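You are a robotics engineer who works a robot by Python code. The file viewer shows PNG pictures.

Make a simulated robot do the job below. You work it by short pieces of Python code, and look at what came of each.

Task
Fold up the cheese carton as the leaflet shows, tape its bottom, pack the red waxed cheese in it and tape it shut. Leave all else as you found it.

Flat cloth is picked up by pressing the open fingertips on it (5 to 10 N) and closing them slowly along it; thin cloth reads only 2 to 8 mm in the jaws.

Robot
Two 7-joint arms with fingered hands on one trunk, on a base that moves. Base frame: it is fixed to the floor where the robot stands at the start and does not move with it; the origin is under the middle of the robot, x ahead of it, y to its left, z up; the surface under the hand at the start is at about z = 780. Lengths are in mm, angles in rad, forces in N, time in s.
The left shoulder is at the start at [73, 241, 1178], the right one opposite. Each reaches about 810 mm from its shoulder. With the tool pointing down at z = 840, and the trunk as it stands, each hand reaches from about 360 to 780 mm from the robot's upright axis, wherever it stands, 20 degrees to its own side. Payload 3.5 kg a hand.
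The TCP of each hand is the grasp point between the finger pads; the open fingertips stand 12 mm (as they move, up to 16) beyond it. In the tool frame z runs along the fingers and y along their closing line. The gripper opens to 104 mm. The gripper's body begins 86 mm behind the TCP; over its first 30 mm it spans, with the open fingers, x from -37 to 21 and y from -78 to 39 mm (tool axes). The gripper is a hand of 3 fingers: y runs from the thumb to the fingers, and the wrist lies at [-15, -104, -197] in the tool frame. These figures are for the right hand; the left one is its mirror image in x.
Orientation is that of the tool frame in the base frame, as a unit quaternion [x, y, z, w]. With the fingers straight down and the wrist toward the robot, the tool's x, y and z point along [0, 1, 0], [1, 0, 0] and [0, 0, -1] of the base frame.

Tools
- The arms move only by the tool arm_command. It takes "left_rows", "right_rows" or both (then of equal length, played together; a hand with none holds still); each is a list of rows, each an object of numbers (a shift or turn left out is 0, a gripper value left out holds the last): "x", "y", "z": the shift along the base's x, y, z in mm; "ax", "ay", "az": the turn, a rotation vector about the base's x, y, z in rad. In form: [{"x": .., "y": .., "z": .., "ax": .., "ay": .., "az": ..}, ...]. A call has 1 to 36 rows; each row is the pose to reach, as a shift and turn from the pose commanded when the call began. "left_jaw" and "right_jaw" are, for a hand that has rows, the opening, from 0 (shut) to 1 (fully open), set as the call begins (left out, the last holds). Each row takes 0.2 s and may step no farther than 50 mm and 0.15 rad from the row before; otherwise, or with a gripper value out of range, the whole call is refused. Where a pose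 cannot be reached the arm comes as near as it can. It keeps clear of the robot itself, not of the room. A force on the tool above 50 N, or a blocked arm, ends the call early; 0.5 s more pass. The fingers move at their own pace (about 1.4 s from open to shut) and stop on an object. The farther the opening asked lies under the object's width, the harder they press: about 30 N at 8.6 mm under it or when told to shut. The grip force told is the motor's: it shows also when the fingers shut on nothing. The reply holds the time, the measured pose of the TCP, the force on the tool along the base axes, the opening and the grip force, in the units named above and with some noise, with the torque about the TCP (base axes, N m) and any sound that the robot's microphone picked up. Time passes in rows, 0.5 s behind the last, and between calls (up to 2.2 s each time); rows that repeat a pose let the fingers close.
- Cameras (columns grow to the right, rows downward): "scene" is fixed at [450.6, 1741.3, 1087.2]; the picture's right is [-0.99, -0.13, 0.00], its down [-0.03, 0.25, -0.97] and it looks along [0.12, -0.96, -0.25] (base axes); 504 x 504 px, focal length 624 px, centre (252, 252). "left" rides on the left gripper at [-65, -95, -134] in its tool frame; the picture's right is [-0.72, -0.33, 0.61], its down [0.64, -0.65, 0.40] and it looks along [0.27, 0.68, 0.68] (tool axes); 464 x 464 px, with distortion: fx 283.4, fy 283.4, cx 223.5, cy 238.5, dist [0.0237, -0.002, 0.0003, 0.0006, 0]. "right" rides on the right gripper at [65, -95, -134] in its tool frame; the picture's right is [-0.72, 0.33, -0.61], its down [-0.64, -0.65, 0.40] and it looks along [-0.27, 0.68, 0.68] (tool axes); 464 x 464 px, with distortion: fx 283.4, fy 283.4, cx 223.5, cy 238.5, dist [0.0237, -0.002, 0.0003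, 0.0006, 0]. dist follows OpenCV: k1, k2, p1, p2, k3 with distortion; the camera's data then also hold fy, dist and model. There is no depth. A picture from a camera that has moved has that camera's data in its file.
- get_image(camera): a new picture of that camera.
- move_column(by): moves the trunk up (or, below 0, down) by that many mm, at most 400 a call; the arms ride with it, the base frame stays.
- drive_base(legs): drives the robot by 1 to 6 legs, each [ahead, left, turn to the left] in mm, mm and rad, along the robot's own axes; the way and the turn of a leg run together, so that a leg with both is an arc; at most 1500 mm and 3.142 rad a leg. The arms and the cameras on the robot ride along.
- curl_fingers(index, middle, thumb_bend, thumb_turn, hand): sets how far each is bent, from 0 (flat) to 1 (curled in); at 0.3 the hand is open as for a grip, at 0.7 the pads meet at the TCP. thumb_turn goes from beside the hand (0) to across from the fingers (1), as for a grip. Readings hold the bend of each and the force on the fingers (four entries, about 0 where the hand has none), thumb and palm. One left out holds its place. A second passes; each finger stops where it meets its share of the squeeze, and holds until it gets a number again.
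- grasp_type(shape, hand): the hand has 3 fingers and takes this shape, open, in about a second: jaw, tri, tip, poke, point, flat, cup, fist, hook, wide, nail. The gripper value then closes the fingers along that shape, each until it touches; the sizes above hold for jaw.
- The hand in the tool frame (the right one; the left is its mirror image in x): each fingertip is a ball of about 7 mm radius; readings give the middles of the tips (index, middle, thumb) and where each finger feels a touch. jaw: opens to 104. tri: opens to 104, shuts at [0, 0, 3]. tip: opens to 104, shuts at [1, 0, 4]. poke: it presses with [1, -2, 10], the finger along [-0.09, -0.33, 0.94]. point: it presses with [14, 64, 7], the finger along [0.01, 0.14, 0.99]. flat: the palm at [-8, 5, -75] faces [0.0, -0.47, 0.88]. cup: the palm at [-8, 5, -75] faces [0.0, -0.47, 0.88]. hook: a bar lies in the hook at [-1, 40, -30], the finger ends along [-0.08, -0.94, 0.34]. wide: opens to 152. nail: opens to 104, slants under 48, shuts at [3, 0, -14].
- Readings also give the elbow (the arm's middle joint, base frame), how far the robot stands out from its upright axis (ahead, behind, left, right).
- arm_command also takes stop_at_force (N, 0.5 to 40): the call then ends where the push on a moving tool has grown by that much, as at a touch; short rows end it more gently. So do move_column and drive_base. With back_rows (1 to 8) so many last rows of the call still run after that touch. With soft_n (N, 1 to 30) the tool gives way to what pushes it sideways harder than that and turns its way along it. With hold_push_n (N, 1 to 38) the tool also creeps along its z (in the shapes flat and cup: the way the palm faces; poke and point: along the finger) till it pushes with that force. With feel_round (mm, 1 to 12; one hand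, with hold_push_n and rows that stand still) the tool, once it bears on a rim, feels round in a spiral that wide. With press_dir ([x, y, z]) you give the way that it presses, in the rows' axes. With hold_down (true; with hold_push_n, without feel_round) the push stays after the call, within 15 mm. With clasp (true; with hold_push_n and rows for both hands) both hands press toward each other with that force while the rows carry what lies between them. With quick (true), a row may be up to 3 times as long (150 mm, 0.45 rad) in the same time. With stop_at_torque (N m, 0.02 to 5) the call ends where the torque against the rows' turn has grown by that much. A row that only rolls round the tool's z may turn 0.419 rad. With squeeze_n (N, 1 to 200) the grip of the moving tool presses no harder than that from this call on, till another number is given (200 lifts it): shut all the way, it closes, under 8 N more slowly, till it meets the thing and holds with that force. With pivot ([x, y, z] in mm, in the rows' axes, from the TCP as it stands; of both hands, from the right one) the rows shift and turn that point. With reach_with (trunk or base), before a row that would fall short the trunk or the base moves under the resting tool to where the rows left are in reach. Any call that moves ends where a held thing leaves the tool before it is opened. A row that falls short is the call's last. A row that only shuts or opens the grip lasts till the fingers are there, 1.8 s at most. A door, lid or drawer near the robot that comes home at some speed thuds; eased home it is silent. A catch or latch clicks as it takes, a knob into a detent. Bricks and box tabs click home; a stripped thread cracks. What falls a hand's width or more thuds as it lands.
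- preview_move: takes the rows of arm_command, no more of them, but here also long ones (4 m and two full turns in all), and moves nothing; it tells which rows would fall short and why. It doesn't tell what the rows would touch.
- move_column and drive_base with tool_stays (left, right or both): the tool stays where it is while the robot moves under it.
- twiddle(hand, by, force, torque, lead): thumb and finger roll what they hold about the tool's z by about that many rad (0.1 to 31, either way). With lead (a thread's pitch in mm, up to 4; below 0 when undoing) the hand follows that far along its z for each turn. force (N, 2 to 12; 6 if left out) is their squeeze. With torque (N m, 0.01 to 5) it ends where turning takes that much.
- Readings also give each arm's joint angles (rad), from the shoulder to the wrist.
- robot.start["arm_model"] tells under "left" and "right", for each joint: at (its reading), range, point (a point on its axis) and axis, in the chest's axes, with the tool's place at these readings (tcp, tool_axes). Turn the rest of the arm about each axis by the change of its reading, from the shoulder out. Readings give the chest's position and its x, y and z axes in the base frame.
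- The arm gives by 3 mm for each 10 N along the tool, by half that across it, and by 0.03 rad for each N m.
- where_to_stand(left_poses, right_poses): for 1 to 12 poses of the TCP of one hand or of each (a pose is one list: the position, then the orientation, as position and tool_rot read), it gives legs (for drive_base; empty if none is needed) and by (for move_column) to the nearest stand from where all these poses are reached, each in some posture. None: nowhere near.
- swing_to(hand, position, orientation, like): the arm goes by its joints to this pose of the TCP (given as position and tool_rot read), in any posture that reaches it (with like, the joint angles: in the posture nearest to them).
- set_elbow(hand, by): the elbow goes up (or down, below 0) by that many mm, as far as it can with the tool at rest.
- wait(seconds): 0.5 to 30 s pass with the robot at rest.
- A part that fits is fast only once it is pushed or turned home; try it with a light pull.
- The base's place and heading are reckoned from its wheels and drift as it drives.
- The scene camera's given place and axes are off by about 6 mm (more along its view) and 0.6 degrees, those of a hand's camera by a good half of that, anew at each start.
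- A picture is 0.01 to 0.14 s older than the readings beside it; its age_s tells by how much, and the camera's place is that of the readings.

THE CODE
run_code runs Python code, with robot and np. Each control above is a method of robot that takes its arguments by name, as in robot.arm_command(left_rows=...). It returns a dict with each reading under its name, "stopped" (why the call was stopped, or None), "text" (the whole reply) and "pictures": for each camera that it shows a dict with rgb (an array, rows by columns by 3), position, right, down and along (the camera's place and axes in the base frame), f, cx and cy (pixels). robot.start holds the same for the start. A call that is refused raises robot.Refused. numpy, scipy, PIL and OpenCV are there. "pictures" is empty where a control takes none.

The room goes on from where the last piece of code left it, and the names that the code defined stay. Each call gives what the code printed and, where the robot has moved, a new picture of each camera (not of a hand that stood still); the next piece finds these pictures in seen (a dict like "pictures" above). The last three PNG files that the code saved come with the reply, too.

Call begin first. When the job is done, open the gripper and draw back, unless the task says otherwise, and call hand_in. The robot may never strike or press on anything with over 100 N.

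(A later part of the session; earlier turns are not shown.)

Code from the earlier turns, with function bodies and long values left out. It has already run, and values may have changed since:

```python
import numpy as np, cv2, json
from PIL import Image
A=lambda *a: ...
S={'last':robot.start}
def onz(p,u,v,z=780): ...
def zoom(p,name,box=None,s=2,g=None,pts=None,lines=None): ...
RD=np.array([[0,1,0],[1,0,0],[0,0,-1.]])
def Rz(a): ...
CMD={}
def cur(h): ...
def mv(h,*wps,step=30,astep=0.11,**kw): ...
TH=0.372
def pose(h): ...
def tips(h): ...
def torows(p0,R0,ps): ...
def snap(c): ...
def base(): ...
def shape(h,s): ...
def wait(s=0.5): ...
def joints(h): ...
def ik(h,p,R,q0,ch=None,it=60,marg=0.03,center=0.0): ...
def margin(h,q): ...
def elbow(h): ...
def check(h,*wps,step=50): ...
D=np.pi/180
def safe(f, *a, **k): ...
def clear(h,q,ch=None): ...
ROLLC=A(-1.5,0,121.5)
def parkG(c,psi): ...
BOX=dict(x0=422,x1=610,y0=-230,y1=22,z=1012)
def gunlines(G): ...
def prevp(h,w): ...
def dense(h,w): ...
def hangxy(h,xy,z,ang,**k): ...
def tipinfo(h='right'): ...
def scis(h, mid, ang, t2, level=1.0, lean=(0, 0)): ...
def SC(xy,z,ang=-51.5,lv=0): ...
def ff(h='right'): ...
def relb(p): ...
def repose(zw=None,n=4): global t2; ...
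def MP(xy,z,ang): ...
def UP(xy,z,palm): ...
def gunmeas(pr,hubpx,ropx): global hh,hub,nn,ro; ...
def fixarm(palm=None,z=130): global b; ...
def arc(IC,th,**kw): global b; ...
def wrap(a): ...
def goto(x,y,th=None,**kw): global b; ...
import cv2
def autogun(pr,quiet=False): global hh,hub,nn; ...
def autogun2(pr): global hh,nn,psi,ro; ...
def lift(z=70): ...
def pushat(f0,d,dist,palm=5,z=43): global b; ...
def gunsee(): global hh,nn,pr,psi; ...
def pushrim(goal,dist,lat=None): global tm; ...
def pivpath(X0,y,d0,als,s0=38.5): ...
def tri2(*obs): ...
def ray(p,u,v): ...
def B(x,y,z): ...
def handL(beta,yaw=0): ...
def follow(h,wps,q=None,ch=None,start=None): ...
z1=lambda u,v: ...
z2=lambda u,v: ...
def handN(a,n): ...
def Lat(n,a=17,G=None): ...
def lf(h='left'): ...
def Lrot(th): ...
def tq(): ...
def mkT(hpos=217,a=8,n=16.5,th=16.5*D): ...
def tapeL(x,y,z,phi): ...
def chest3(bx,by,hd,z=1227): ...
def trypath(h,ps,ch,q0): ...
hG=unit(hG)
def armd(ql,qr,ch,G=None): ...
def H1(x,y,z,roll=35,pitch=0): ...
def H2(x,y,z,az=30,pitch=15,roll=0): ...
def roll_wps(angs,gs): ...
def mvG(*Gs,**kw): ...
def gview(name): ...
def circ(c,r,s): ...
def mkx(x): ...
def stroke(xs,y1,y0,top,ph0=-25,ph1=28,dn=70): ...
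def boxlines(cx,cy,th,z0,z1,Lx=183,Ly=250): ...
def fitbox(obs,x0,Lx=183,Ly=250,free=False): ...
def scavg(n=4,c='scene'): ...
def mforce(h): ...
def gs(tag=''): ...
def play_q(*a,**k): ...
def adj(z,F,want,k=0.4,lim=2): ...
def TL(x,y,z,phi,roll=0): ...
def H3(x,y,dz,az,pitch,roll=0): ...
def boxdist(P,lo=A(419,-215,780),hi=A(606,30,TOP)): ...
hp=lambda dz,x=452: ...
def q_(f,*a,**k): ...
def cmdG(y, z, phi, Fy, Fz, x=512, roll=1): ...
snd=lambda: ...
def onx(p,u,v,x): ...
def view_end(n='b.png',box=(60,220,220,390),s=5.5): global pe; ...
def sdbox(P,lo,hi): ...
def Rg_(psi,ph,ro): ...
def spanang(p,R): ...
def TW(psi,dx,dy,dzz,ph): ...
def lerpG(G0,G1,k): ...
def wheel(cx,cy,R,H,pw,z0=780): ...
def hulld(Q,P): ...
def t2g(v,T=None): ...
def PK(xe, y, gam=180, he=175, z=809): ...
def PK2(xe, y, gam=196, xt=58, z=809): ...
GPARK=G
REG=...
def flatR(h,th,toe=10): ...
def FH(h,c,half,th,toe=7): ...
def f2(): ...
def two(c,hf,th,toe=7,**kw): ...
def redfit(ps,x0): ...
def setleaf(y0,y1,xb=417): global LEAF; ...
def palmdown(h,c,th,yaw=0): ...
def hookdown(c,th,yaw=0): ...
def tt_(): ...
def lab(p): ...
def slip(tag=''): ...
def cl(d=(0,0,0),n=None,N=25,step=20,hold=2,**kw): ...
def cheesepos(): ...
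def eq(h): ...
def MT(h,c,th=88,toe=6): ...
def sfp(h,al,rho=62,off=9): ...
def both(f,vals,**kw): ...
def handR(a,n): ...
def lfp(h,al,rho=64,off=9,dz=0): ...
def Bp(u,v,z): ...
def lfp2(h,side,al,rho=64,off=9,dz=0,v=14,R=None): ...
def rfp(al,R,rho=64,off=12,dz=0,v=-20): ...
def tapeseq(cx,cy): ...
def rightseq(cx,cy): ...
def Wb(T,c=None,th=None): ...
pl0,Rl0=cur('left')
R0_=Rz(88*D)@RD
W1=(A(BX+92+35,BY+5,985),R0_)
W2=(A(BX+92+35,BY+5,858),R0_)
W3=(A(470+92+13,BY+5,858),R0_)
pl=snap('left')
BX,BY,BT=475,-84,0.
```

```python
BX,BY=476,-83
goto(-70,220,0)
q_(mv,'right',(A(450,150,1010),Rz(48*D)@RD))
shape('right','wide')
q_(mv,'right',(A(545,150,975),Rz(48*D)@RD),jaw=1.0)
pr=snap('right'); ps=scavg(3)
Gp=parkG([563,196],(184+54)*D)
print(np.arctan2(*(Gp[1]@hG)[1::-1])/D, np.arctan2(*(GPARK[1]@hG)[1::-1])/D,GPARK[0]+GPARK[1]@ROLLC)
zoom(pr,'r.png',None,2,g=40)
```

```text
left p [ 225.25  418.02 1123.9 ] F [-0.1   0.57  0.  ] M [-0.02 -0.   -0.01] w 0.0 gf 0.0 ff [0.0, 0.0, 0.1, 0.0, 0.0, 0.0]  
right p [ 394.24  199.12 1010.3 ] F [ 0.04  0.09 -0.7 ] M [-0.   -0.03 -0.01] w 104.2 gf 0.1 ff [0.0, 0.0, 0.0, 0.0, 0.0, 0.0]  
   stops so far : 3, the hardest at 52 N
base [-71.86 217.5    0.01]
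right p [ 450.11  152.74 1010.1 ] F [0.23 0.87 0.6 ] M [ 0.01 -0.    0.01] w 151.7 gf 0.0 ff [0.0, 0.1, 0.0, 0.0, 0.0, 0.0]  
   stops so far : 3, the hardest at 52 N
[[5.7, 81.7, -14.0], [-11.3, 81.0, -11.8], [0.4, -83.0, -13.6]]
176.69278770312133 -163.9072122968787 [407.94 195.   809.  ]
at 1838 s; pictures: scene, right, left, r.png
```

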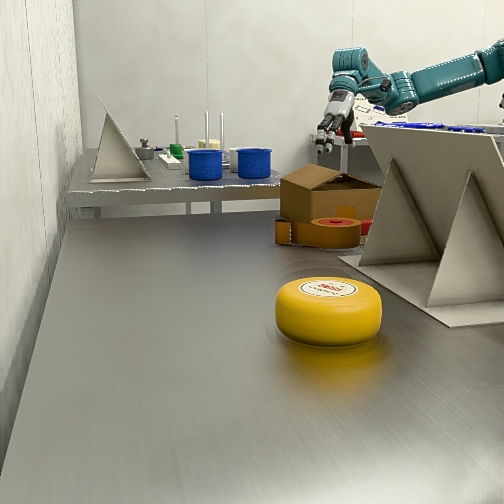

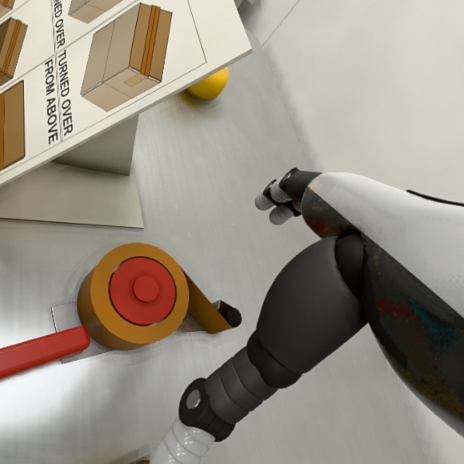

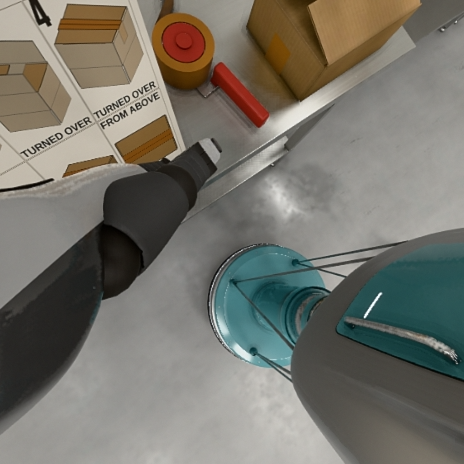

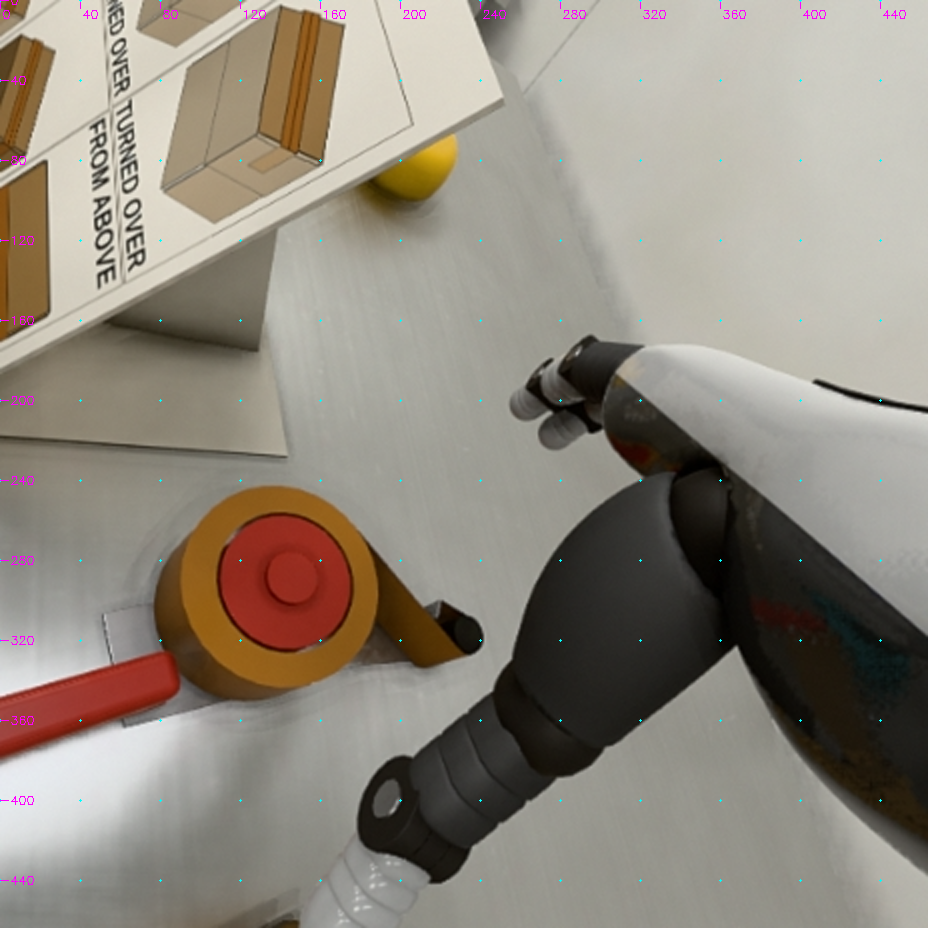

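```python
pl=snap('left')
print('R roll',onz(pr,140,293,834),'L',onz(pl,183,41,834))
print('edge',onz(pl,416,45,780),onz(pl,250,163,780),onz(pl,190,205,780))
print('leaf base',onz(pr,143.5,228,783),onz(pr,0,218,783))
Gp=parkG([563,196],(184+61.4)*D)
zoom(pr,'r.png',(0,200,280,420),3,g=20,lines=gunlines(Gp))
zoom(pl,'l.png',(130,0,430,220),3,g=20,lines=gunlines(Gp)+[(A(352,-280,780),A(352,400,780))]+boxlines(BX,BY,0,780,885,184,242))
```

```text
R roll [565.36 190.75 834.  ] L [570.67 188.92 834.  ]
edge [ 343.64 -297.95  780.  ] [338.78 196.24 780.  ] [337.97 341.55 780.  ]
leaf base [608.85 293.73 783.  ] [454.11 294.15 783.  ]
at 1838 s; pictures: r.png, l.png
```

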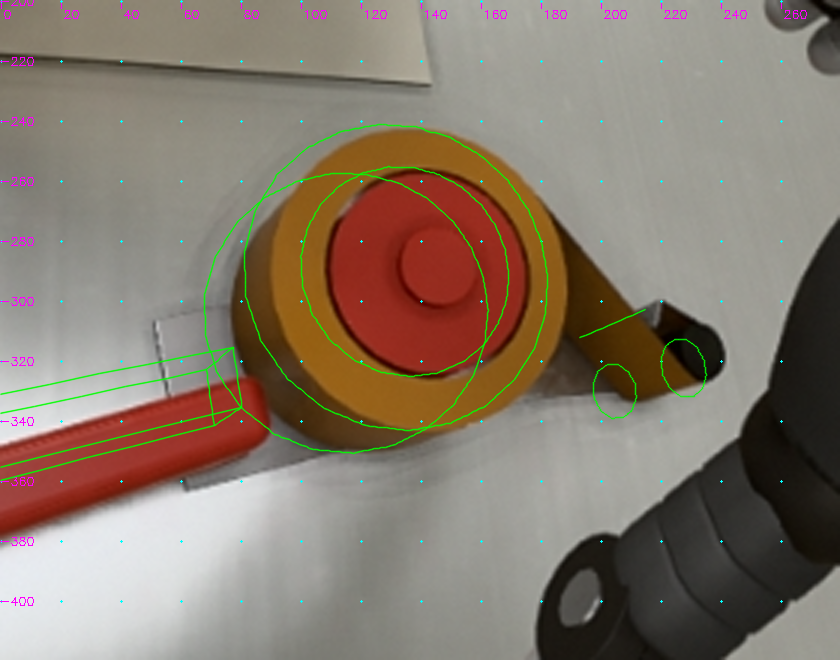

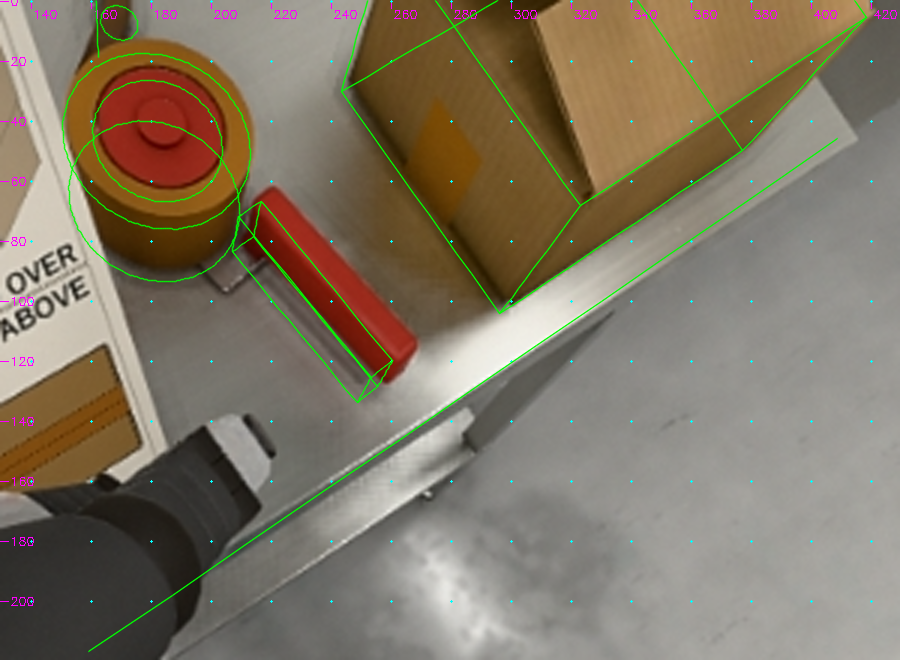

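```python
HUB=A(569,190); RW=Rz(50*D)@RD
q_(mv,'right',(A(*HUB,900),RW))
r=q_(mv,'right',(A(*HUB,825),RW),step=12,stop_at_force=4)
print(tips('right'),mforce('right'))
pr=snap('right'); pl=snap('left')
zoom(pl,'l.png',(130,0,330,150),4,g=20)
```

```text
STOPPED stopped in row 25 (right hand): the force on the tool changed by as much as was asked; the commanded pose now lies on the row's line, as far along as the tool got
[[  13.72  615.63 -799.47]
 [  -0.14  620.25 -791.5 ]
 [ -42.86  460.23 -809.95]] [-0.7   0.72 -2.2 ]
at 1851 s; pictures: scene, right, l.png
```

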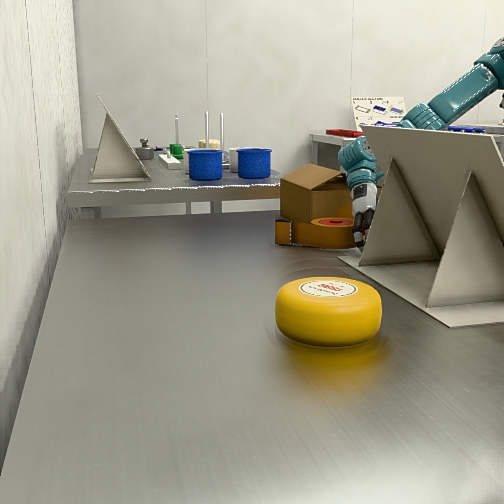

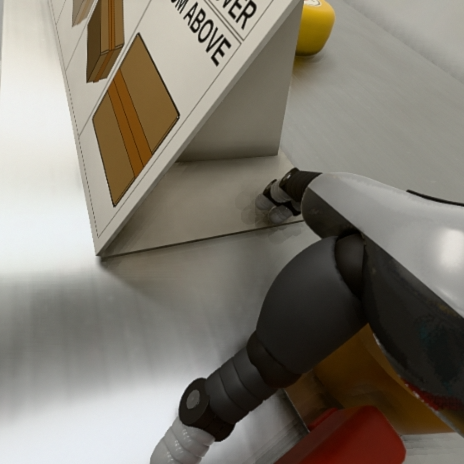

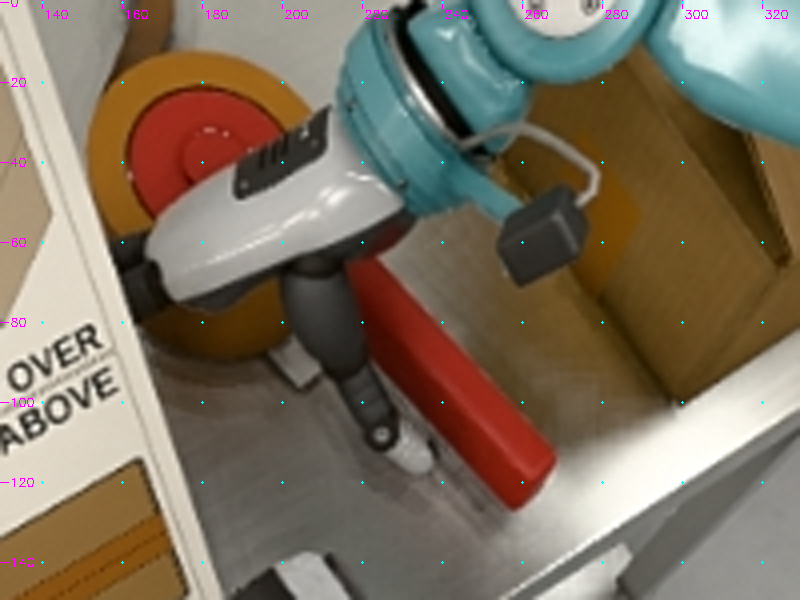

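```python
RWIDE=Rz(50*D)@RD
RW=Rz(TH); CMD.clear()
print(pose('right'),tips('right'),base(),mforce('right'))
pr=snap('right'); pl=snap('left'); ps2=scavg(4)
d=np.abs(ps2['rgb'].astype(int)-ps['rgb'].astype(int)).max(2)
im=np.hstack([zoom(ps,None,(260,110,504,340),2),zoom(ps2,None,(260,110,504,340),2),cv2.resize(np.dstack([np.clip(d*4,0,255).astype(np.uint8)]*3)[110:340,260:504],None,fx=2,fy=2)])
Image.fromarray(im).save('s.png')
zoom(pr,'r.png',None,2)
zoom(pl,'l.png',(100,0,330,200),4,g=20)
```

```text
(array([476.08, 247.38, 789.7 ]), array([[-0.64,  0.68, -0.35],
       [ 0.65,  0.73,  0.24],
       [ 0.42, -0.07, -0.91]])) [[533.48 307.55 799.47]
 [544.19 297.6  791.5 ]
 [424.32 183.32 809.95]] [-71.94 217.85   0.01] [ 0.97 -0.27  2.2 ]
at 1851 s; pictures: s.png, r.png, l.png
```

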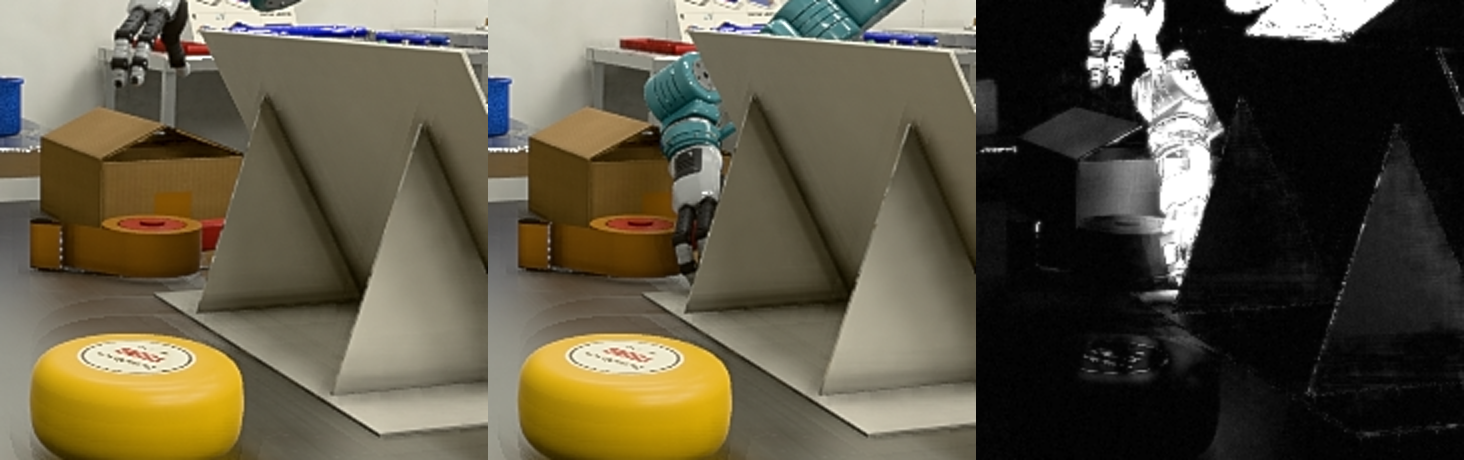

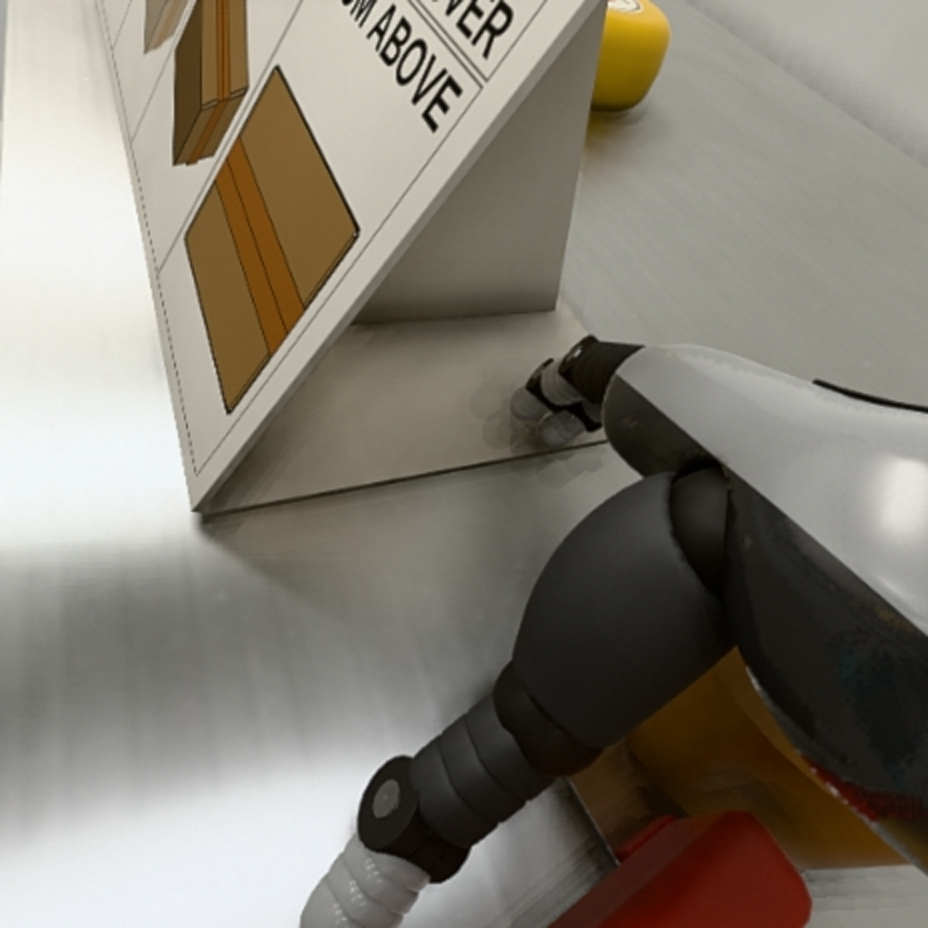

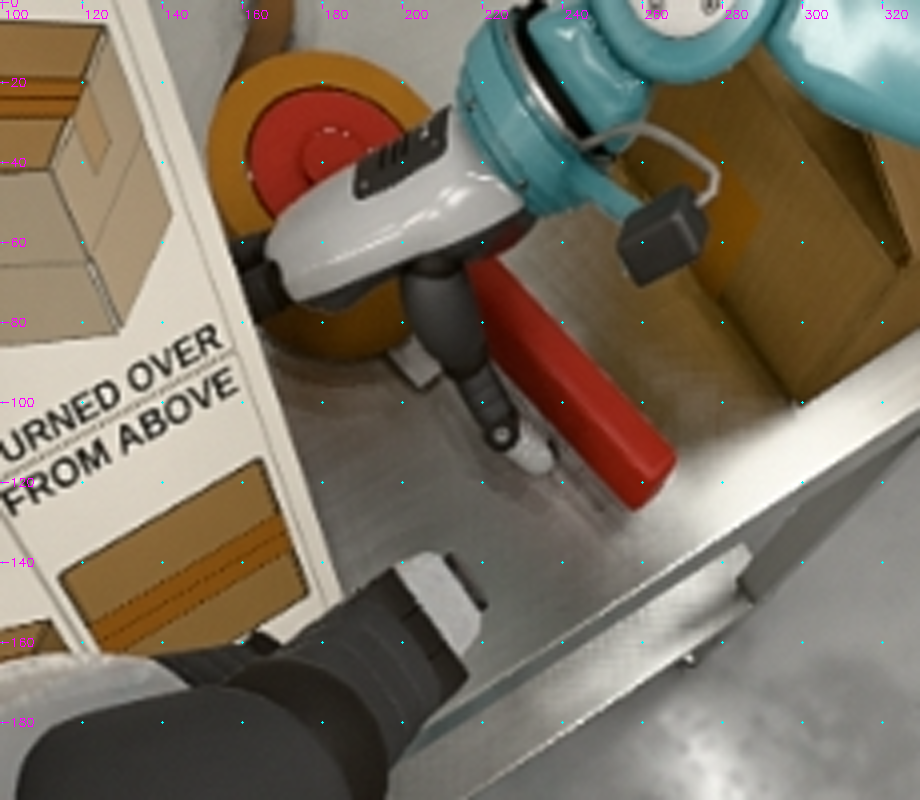

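```python
p,R=pose('right')
r=q_(mv,'right',(p+A(0,0,8),R),step=4)
r=q_(mv,'right',(p+A(0,-4,55),R),step=12,stop_at_force=3)
print(tips('right'),mforce('right'))
if not r['stopped']:
    r=q_(mv,'right',(p+A(10,-55,100),R),step=12,stop_at_force=3)
if not r['stopped']:
    r=q_(mv,'right',(A(540,170,930),RWIDE),step=15,stop_at_force=3)
print(pose('right'),mforce('right'))
pr=snap('right'); pl=snap('left')
zoom(pr,'r.png',None,2,g=40,lines=gunlines(parkG([569,190],(187+61.4)*D)))
```

```text
[[532.12 303.08 852.46]
 [543.08 292.27 844.52]
 [422.92 178.97 863.97]] [-0.21  0.3   0.3 ]
(array([539.48, 168.86, 929.4 ]), array([[-0.77,  0.64, -0.01],
       [ 0.64,  0.77, -0.  ],
       [ 0.  , -0.01, -1.  ]])) [-0.1   1.11 -1.  ]
at 1861 s; pictures: scene, right, r.png
```

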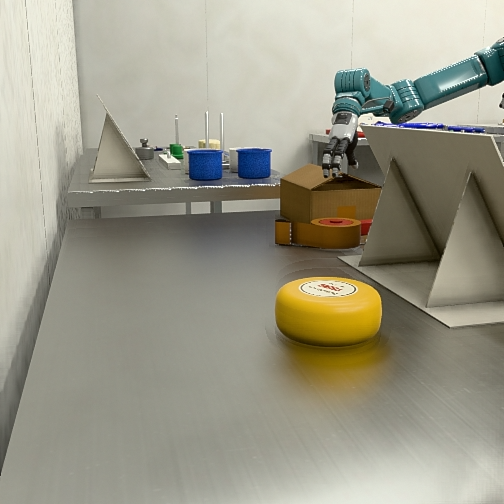

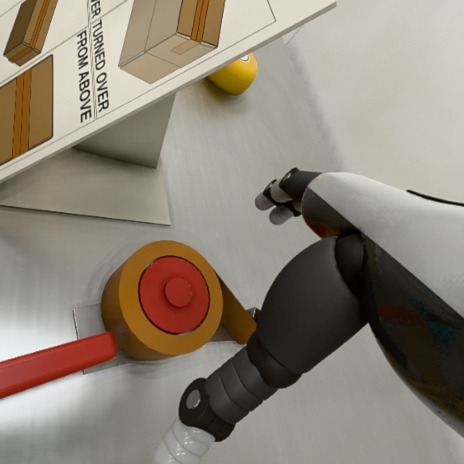

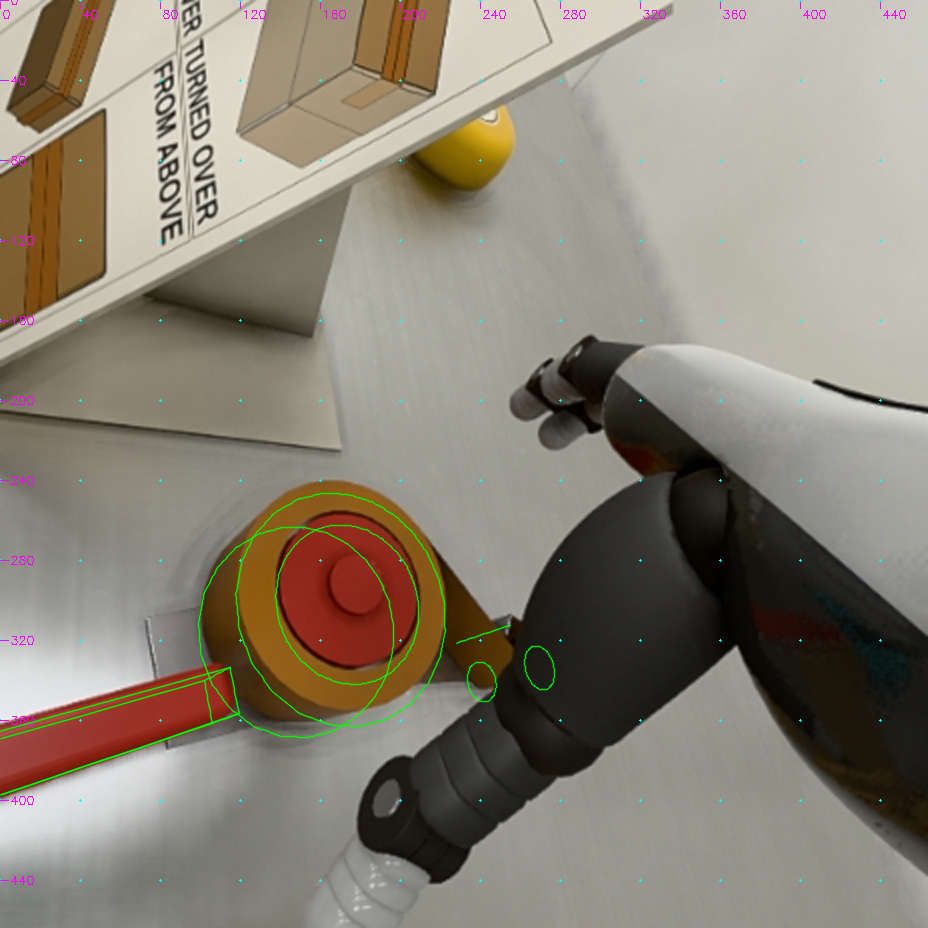

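```python
_torows0=torows
def torows(p0,R0,ps):
    assert abs(TH-0.372)<1e-3 and np.allclose(RW,Rz(TH)) and abs(D-np.pi/180)<1e-9 and np.allclose(RD,[[0,1,0],[1,0,0],[0,0,-1]]),'frame constants changed'
    return _torows0(p0,R0,ps)
print(onz(pr,170,297,834),onz(pl,181.5,40,834))
HUB=A(569,195)
q_(mv,'right',(A(*HUB,880),RWIDE))
r=q_(mv,'right',(A(*HUB,825),RWIDE),step=12,stop_at_force=4)
print(tips('right'),mforce('right'))
pr=snap('right'); pl=snap('left')
zoom(pl,'l.png',(130,0,330,150),4,g=20)
```

```text
[563.04 192.79 834.  ] [573.24 190.49 834.  ]
[[616.22 261.4  838.96]
 [629.64 250.49 838.08]
 [514.22 130.81 840.78]] [-0.22 -0.56  0.8 ]
at 1865 s; pictures: scene, right, l.png
```

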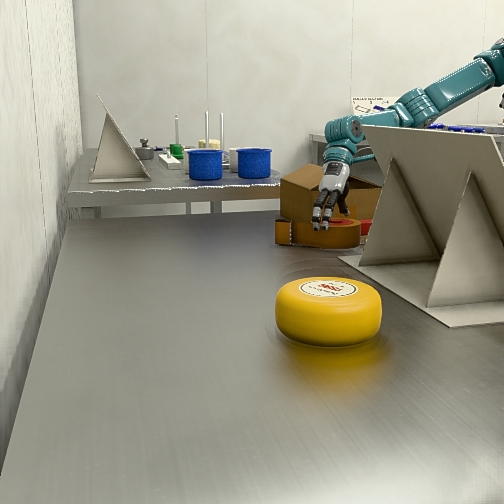

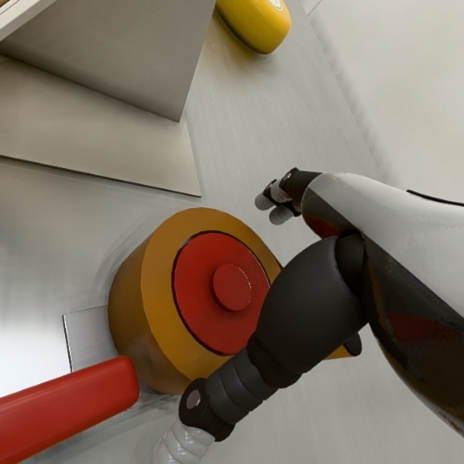

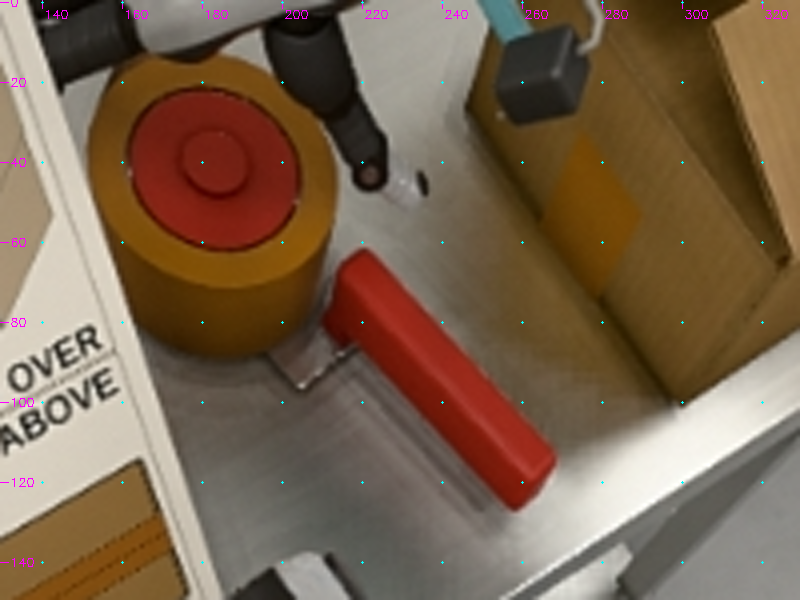

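```python
r=mv('right',(A(*HUB,824),RWIDE),jaw=0,squeeze_n=10,hold=8)
print(tips('right'))
pr=snap('right'); zoom(pr,'r.png',None,2,g=40)
```

```text
right p [568.69 194.5  822.7 ] F [0.15 0.03 0.18] M [-0.01  0.03  0.  ] w 106.6 gf 6.2 ff [0.6, 2.0, 0.0, 0.1, 1.7, 0.0] touch [array([595.98, 239.17, 832.98]), array([609.08, 225.74, 818.74]), array([533.1 , 152.42, 833.77])]
   stops so far : 3, the hardest at 52 N
[[602.8  245.06 820.1 ]
 [612.69 229.76 817.8 ]
 [528.17 145.61 823.64]]
at 1867 s; pictures: scene, right, r.png
```

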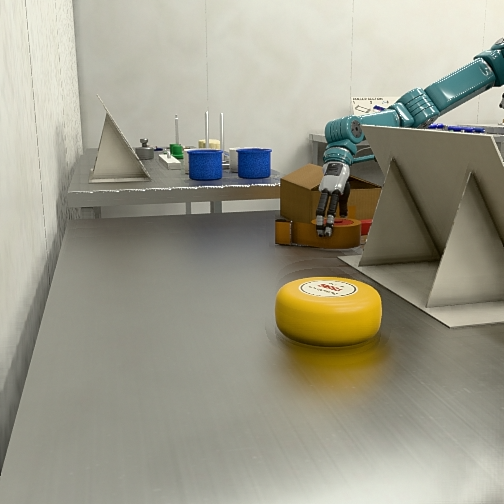

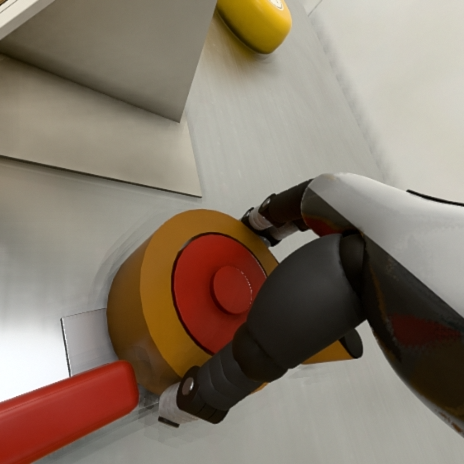

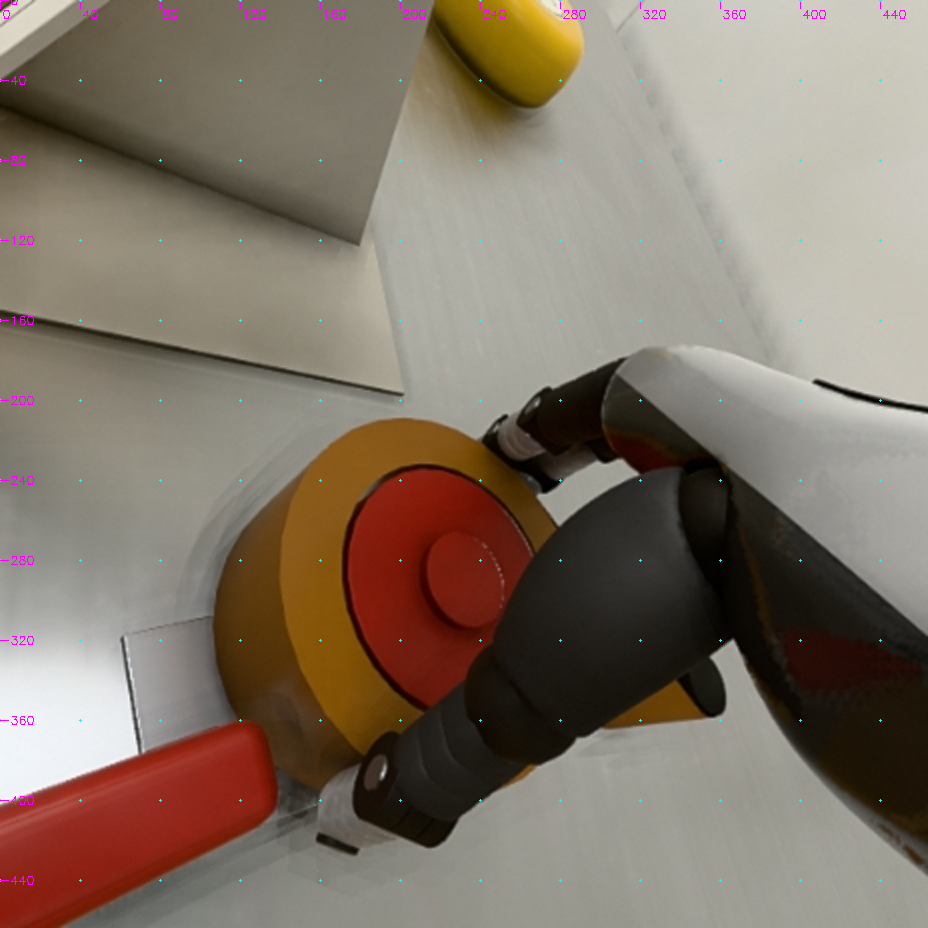

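```python
q_(wait,1) 
r=safe(mv,'right',(A(520,197,823),Rz(54*D)@RD),(A(465,198,823),Rz(59*D)@RD),step=8,astep=0.03,stop_at_force=8)
pr=snap('right'); pl=snap('left')
Image.fromarray(np.hstack([zoom(REG['picR'],None,None,1.6,g=40),zoom(pr,None,None,1.6,g=40)])).save('r.png')
zoom(REG['picL'],'l0.png',None,2,g=40)
```

```text
right p [465.   198.35 826.2 ] F [ 3.54 -1.38  7.2 ] M [ 0.07  0.02 -0.02] w 96.5 gf 10.1 ff [15.3, 3.1, 0.1, 0.0, 17.6, 0.1] touch [array([486.47, 244.61, 834.2 ]), array([499.54, 235.34, 821.87]), array([436.61, 151.38, 835.52])]
   stops so far : 3, the hardest at 52 N
at 1873 s; pictures: scene, right, r.png, l0.png
```

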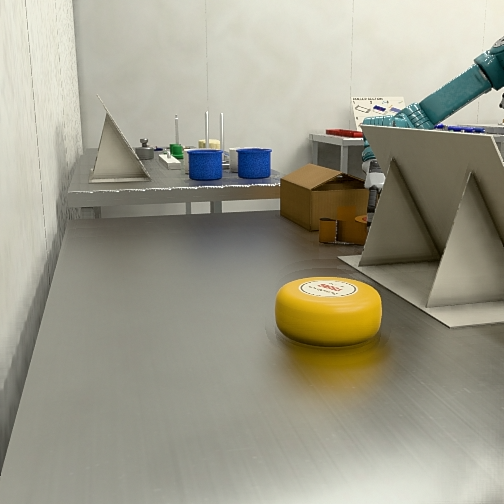

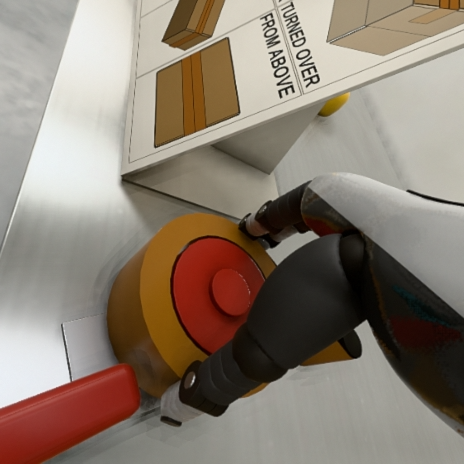

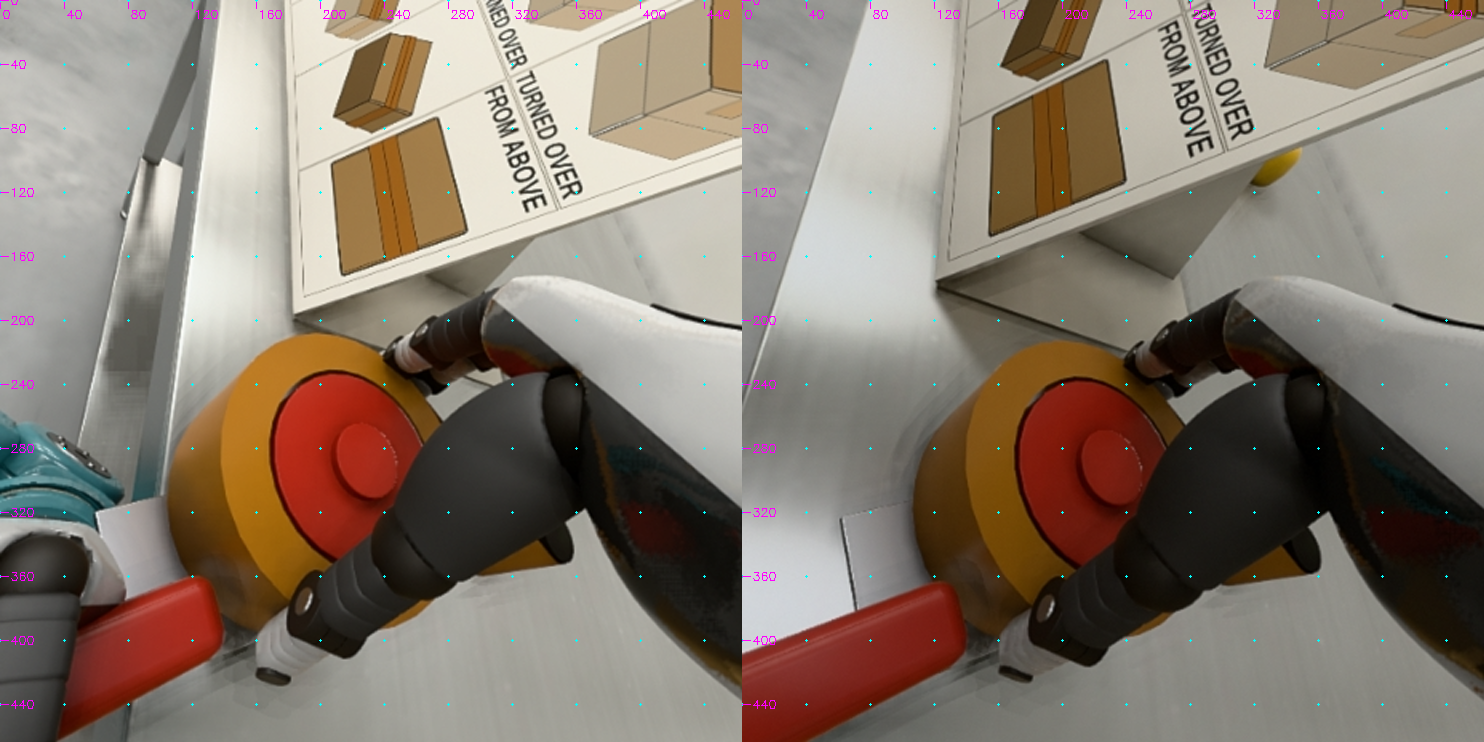

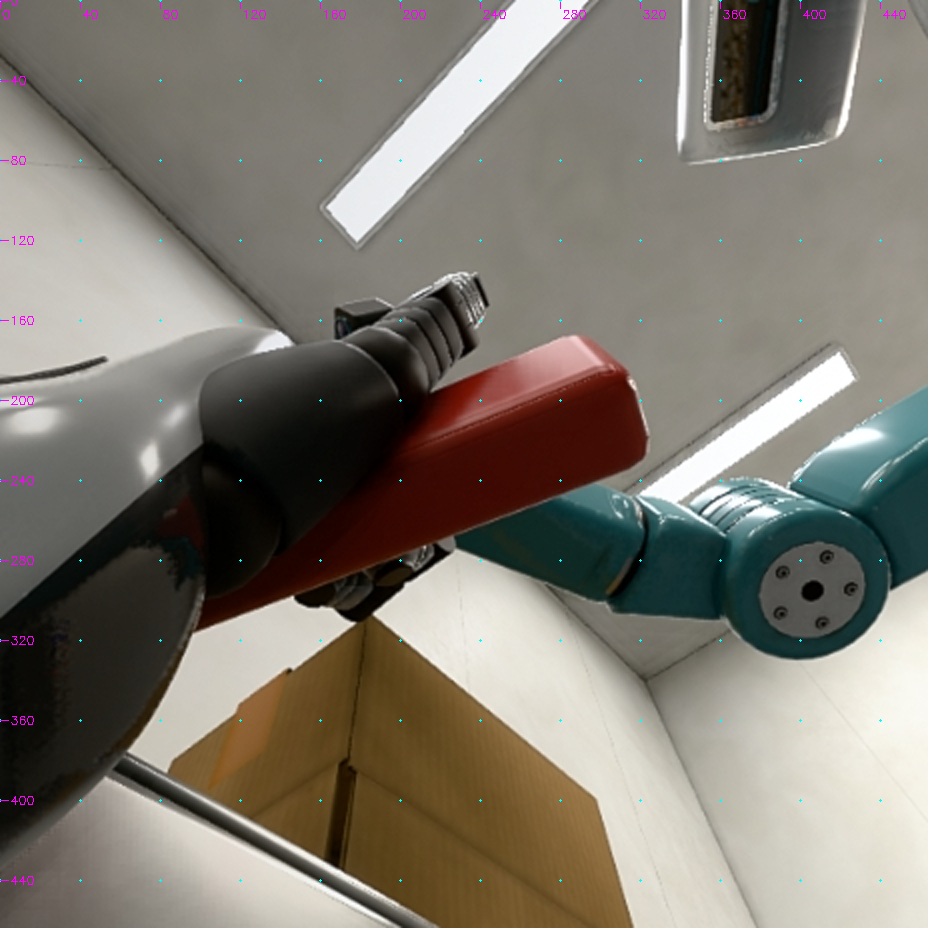

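```python
Image.fromarray(np.hstack([zoom(REG['picR'],None,(0,150,240,464),3,g=20),zoom(pr,None,(0,150,240,464),3,g=20)])).save('r.png')
Image.fromarray(np.hstack([zoom(REG['picR'],None,(0,0,240,220),3,g=20),zoom(pr,None,(0,0,240,220),3,g=20)])).save('r2.png')
print(REG['picR']['position'],pr['position'])
```

```text
[305.01 151.17 959.4 ] [361.03 150.04 960.4 ]
at 1873 s; pictures: r.png, r2.png
```

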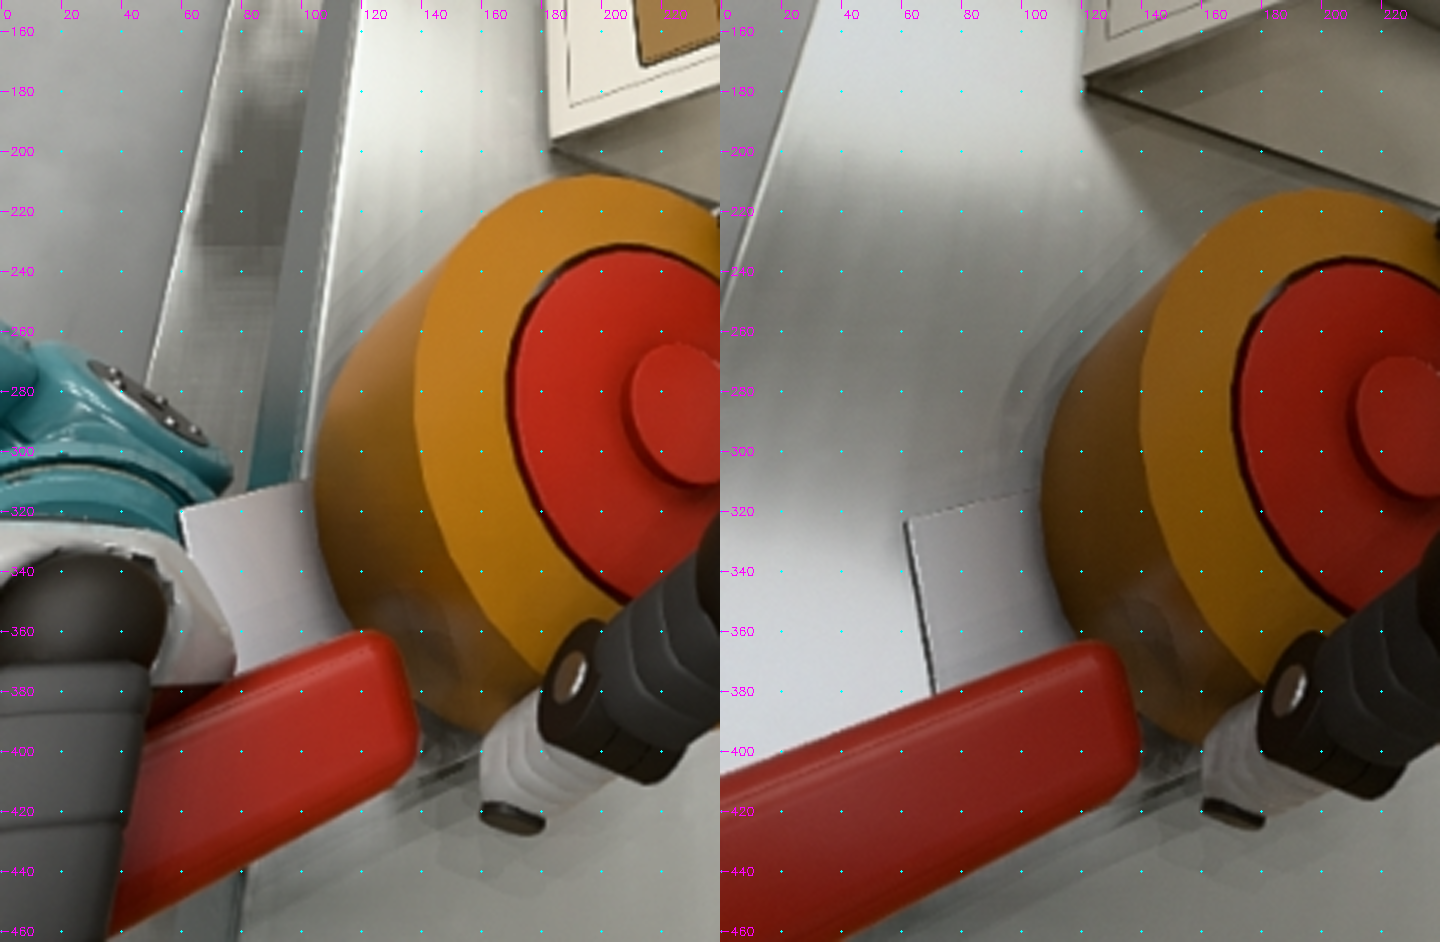

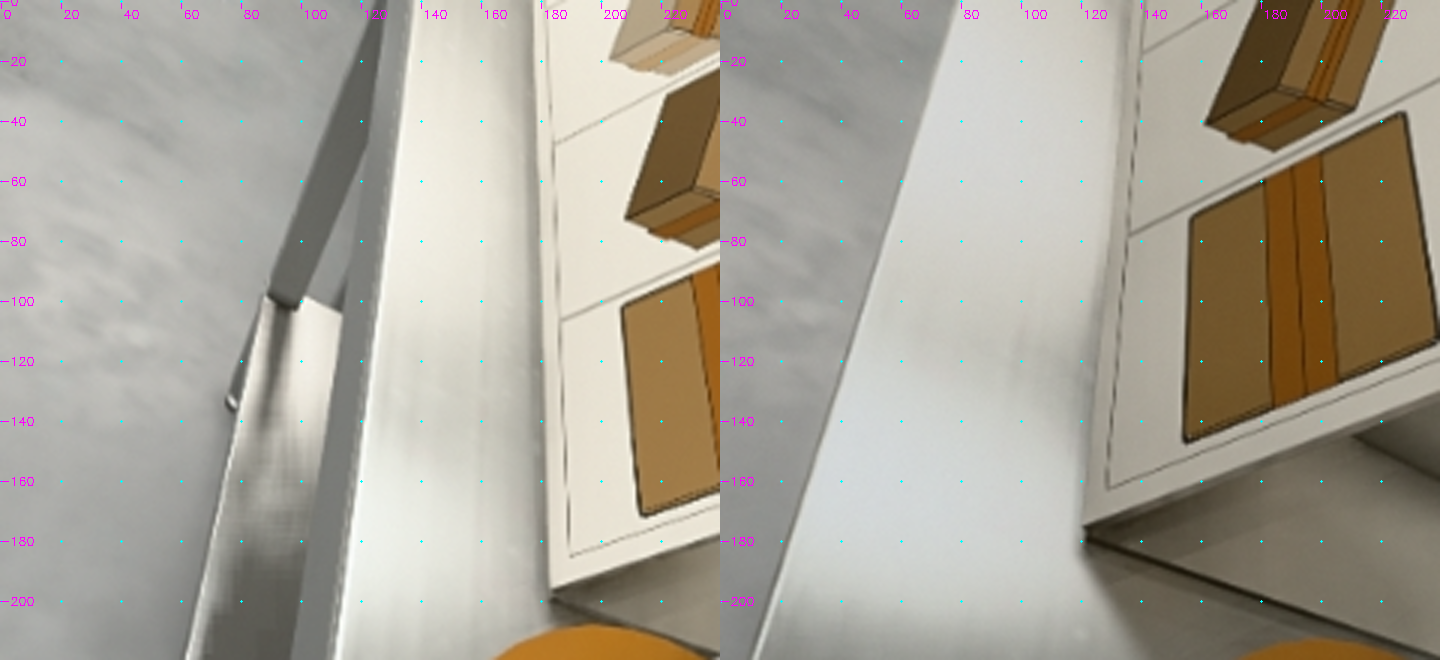

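```python
p0=REG['picR']
print('then: leaf',onz(p0,183.5,199,781),'edge',onz(p0,135,20,780),onz(p0,111,220,780),onz(p0,100,308,780),onz(p0,80,450,780))
print('now : leaf',onz(pr,121,179,781),'edge',onz(pr,77,0,780),onz(pr,11,220,780))
for p_,a,b_ in((p0,(128,416),(36,462)),(pr,(128,418),(38,464))):
    a_,b2=onz(p_,*a,825),onz(p_,*b_,825); print(a_,b2,np.arctan2(*(b2-a_)[1::-1])/D%360)
for p_,a in((p0,(60,319)),(pr,(62,324))): print('plate',onz(p_,*a,784))
```

```text
then: leaf [414.98 299.89 781.  ] edge [359.82 523.93 780.  ] [355.59 260.96 780.  ] [354.76 198.69 780.  ] [353.21 129.89 780.  ]
now : leaf [416.85 297.16 781.  ] edge [362.69 488.78 780.  ] [358.61 243.61 780.  ]
[358.22 143.42 825.  ] [327.73 134.47 825.  ] 196.3539557193625
[415.03 140.86 825.  ] [384.88 132.02 825.  ] 196.34536241827817
plate [333.91 190.34 784.  ]
plate [392.04 186.18 784.  ]
at 1873 s; pictures: none, as the robot has not moved
```

```python
R59=Rz(59*D)@RD
r=safe(mv,'right',(A(425,198,823.5),R59),step=8,stop_at_force=8)
for bx,by,cz in((-72,218,1203),(-140,150,1203),(-140,150,1110),(-140,150,1030),(-216,77,1030)):
    ch=chest3(bx,by,0,cz); q,e,ea,pts=ik('right',A(425,198,824),R59,joints('right'),ch,center=0.1)
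    print(bx,by,cz,round(e),q,round(margin('right',q),2),clear('right',q,ch),pts[3])
print(REG['out'][-1],[ik('left',*o_,REG['ql'],REG['chest'])[0] for o_ in REG['out']])
```

```text
right p [423.56 199.17 826.6 ] F [ 2.53 -0.67  4.9 ] M [ 0.08 -0.01 -0.05] w 96.3 gf 9.5 ff [16.1, 4.3, 0.0, 0.0, 18.3, 0.0] touch [array([444.36, 247.58, 834.31]), array([458.99, 237.26, 823.24]), array([395.39, 153.7 , 833.73])]
   stops so far : 3, the hardest at 52 N
-72 218 1203 0 [ 0.97  0.42 -1.14  1.59  0.93 -1.   -0.04] 0.82 (24, 76, 46) [ 213.86 -121.48 1017.18]
-140 150 1203 0 [ 1.12  0.1  -1.16  1.07  1.03 -0.92 -0.22] 0.5 (24, 76, 51) [ 184.23  -94.17 1042.32]
-140 150 1110 0 [ 1.28  0.2  -1.12  1.44  1.01 -1.16  0.03] 0.6 (24, 76, 35) [ 227.58 -126.02  971.72]
-140 150 1030 0 [ 1.46  0.22 -1.09  1.53  1.1  -1.29  0.12] 0.62 (24, 76, 22) [ 253.34 -130.67  933.38]
-216 77 1030 0 [ 1.61 -0.17 -1.09  0.77  1.18 -1.14 -0.21] 0.23 (24, 76, 44) [181.33 -87.86 980.13]
(array([175.04, 148.05, 837.73]), array([[ 1.  ,  0.05, -0.03],
       [-0.05,  0.4 , -0.91],
       [-0.04,  0.91,  0.41]])) [array([ 0.77,  0.08, -0.6 ,  0.94, -0.13,  1.6 ,  1.13]), array([ 0.68,  0.12, -0.6 ,  1.1 , -0.13,  1.54,  1.11]), array([ 0.56,  0.24, -0.57,  1.29, -0.11,  1.51,  1.13]), array([ 0.35,  0.36, -0.55,  1.55, -0.1 ,  1.48,  1.1 ])]
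at 1875 s; pictures: scene, right
```

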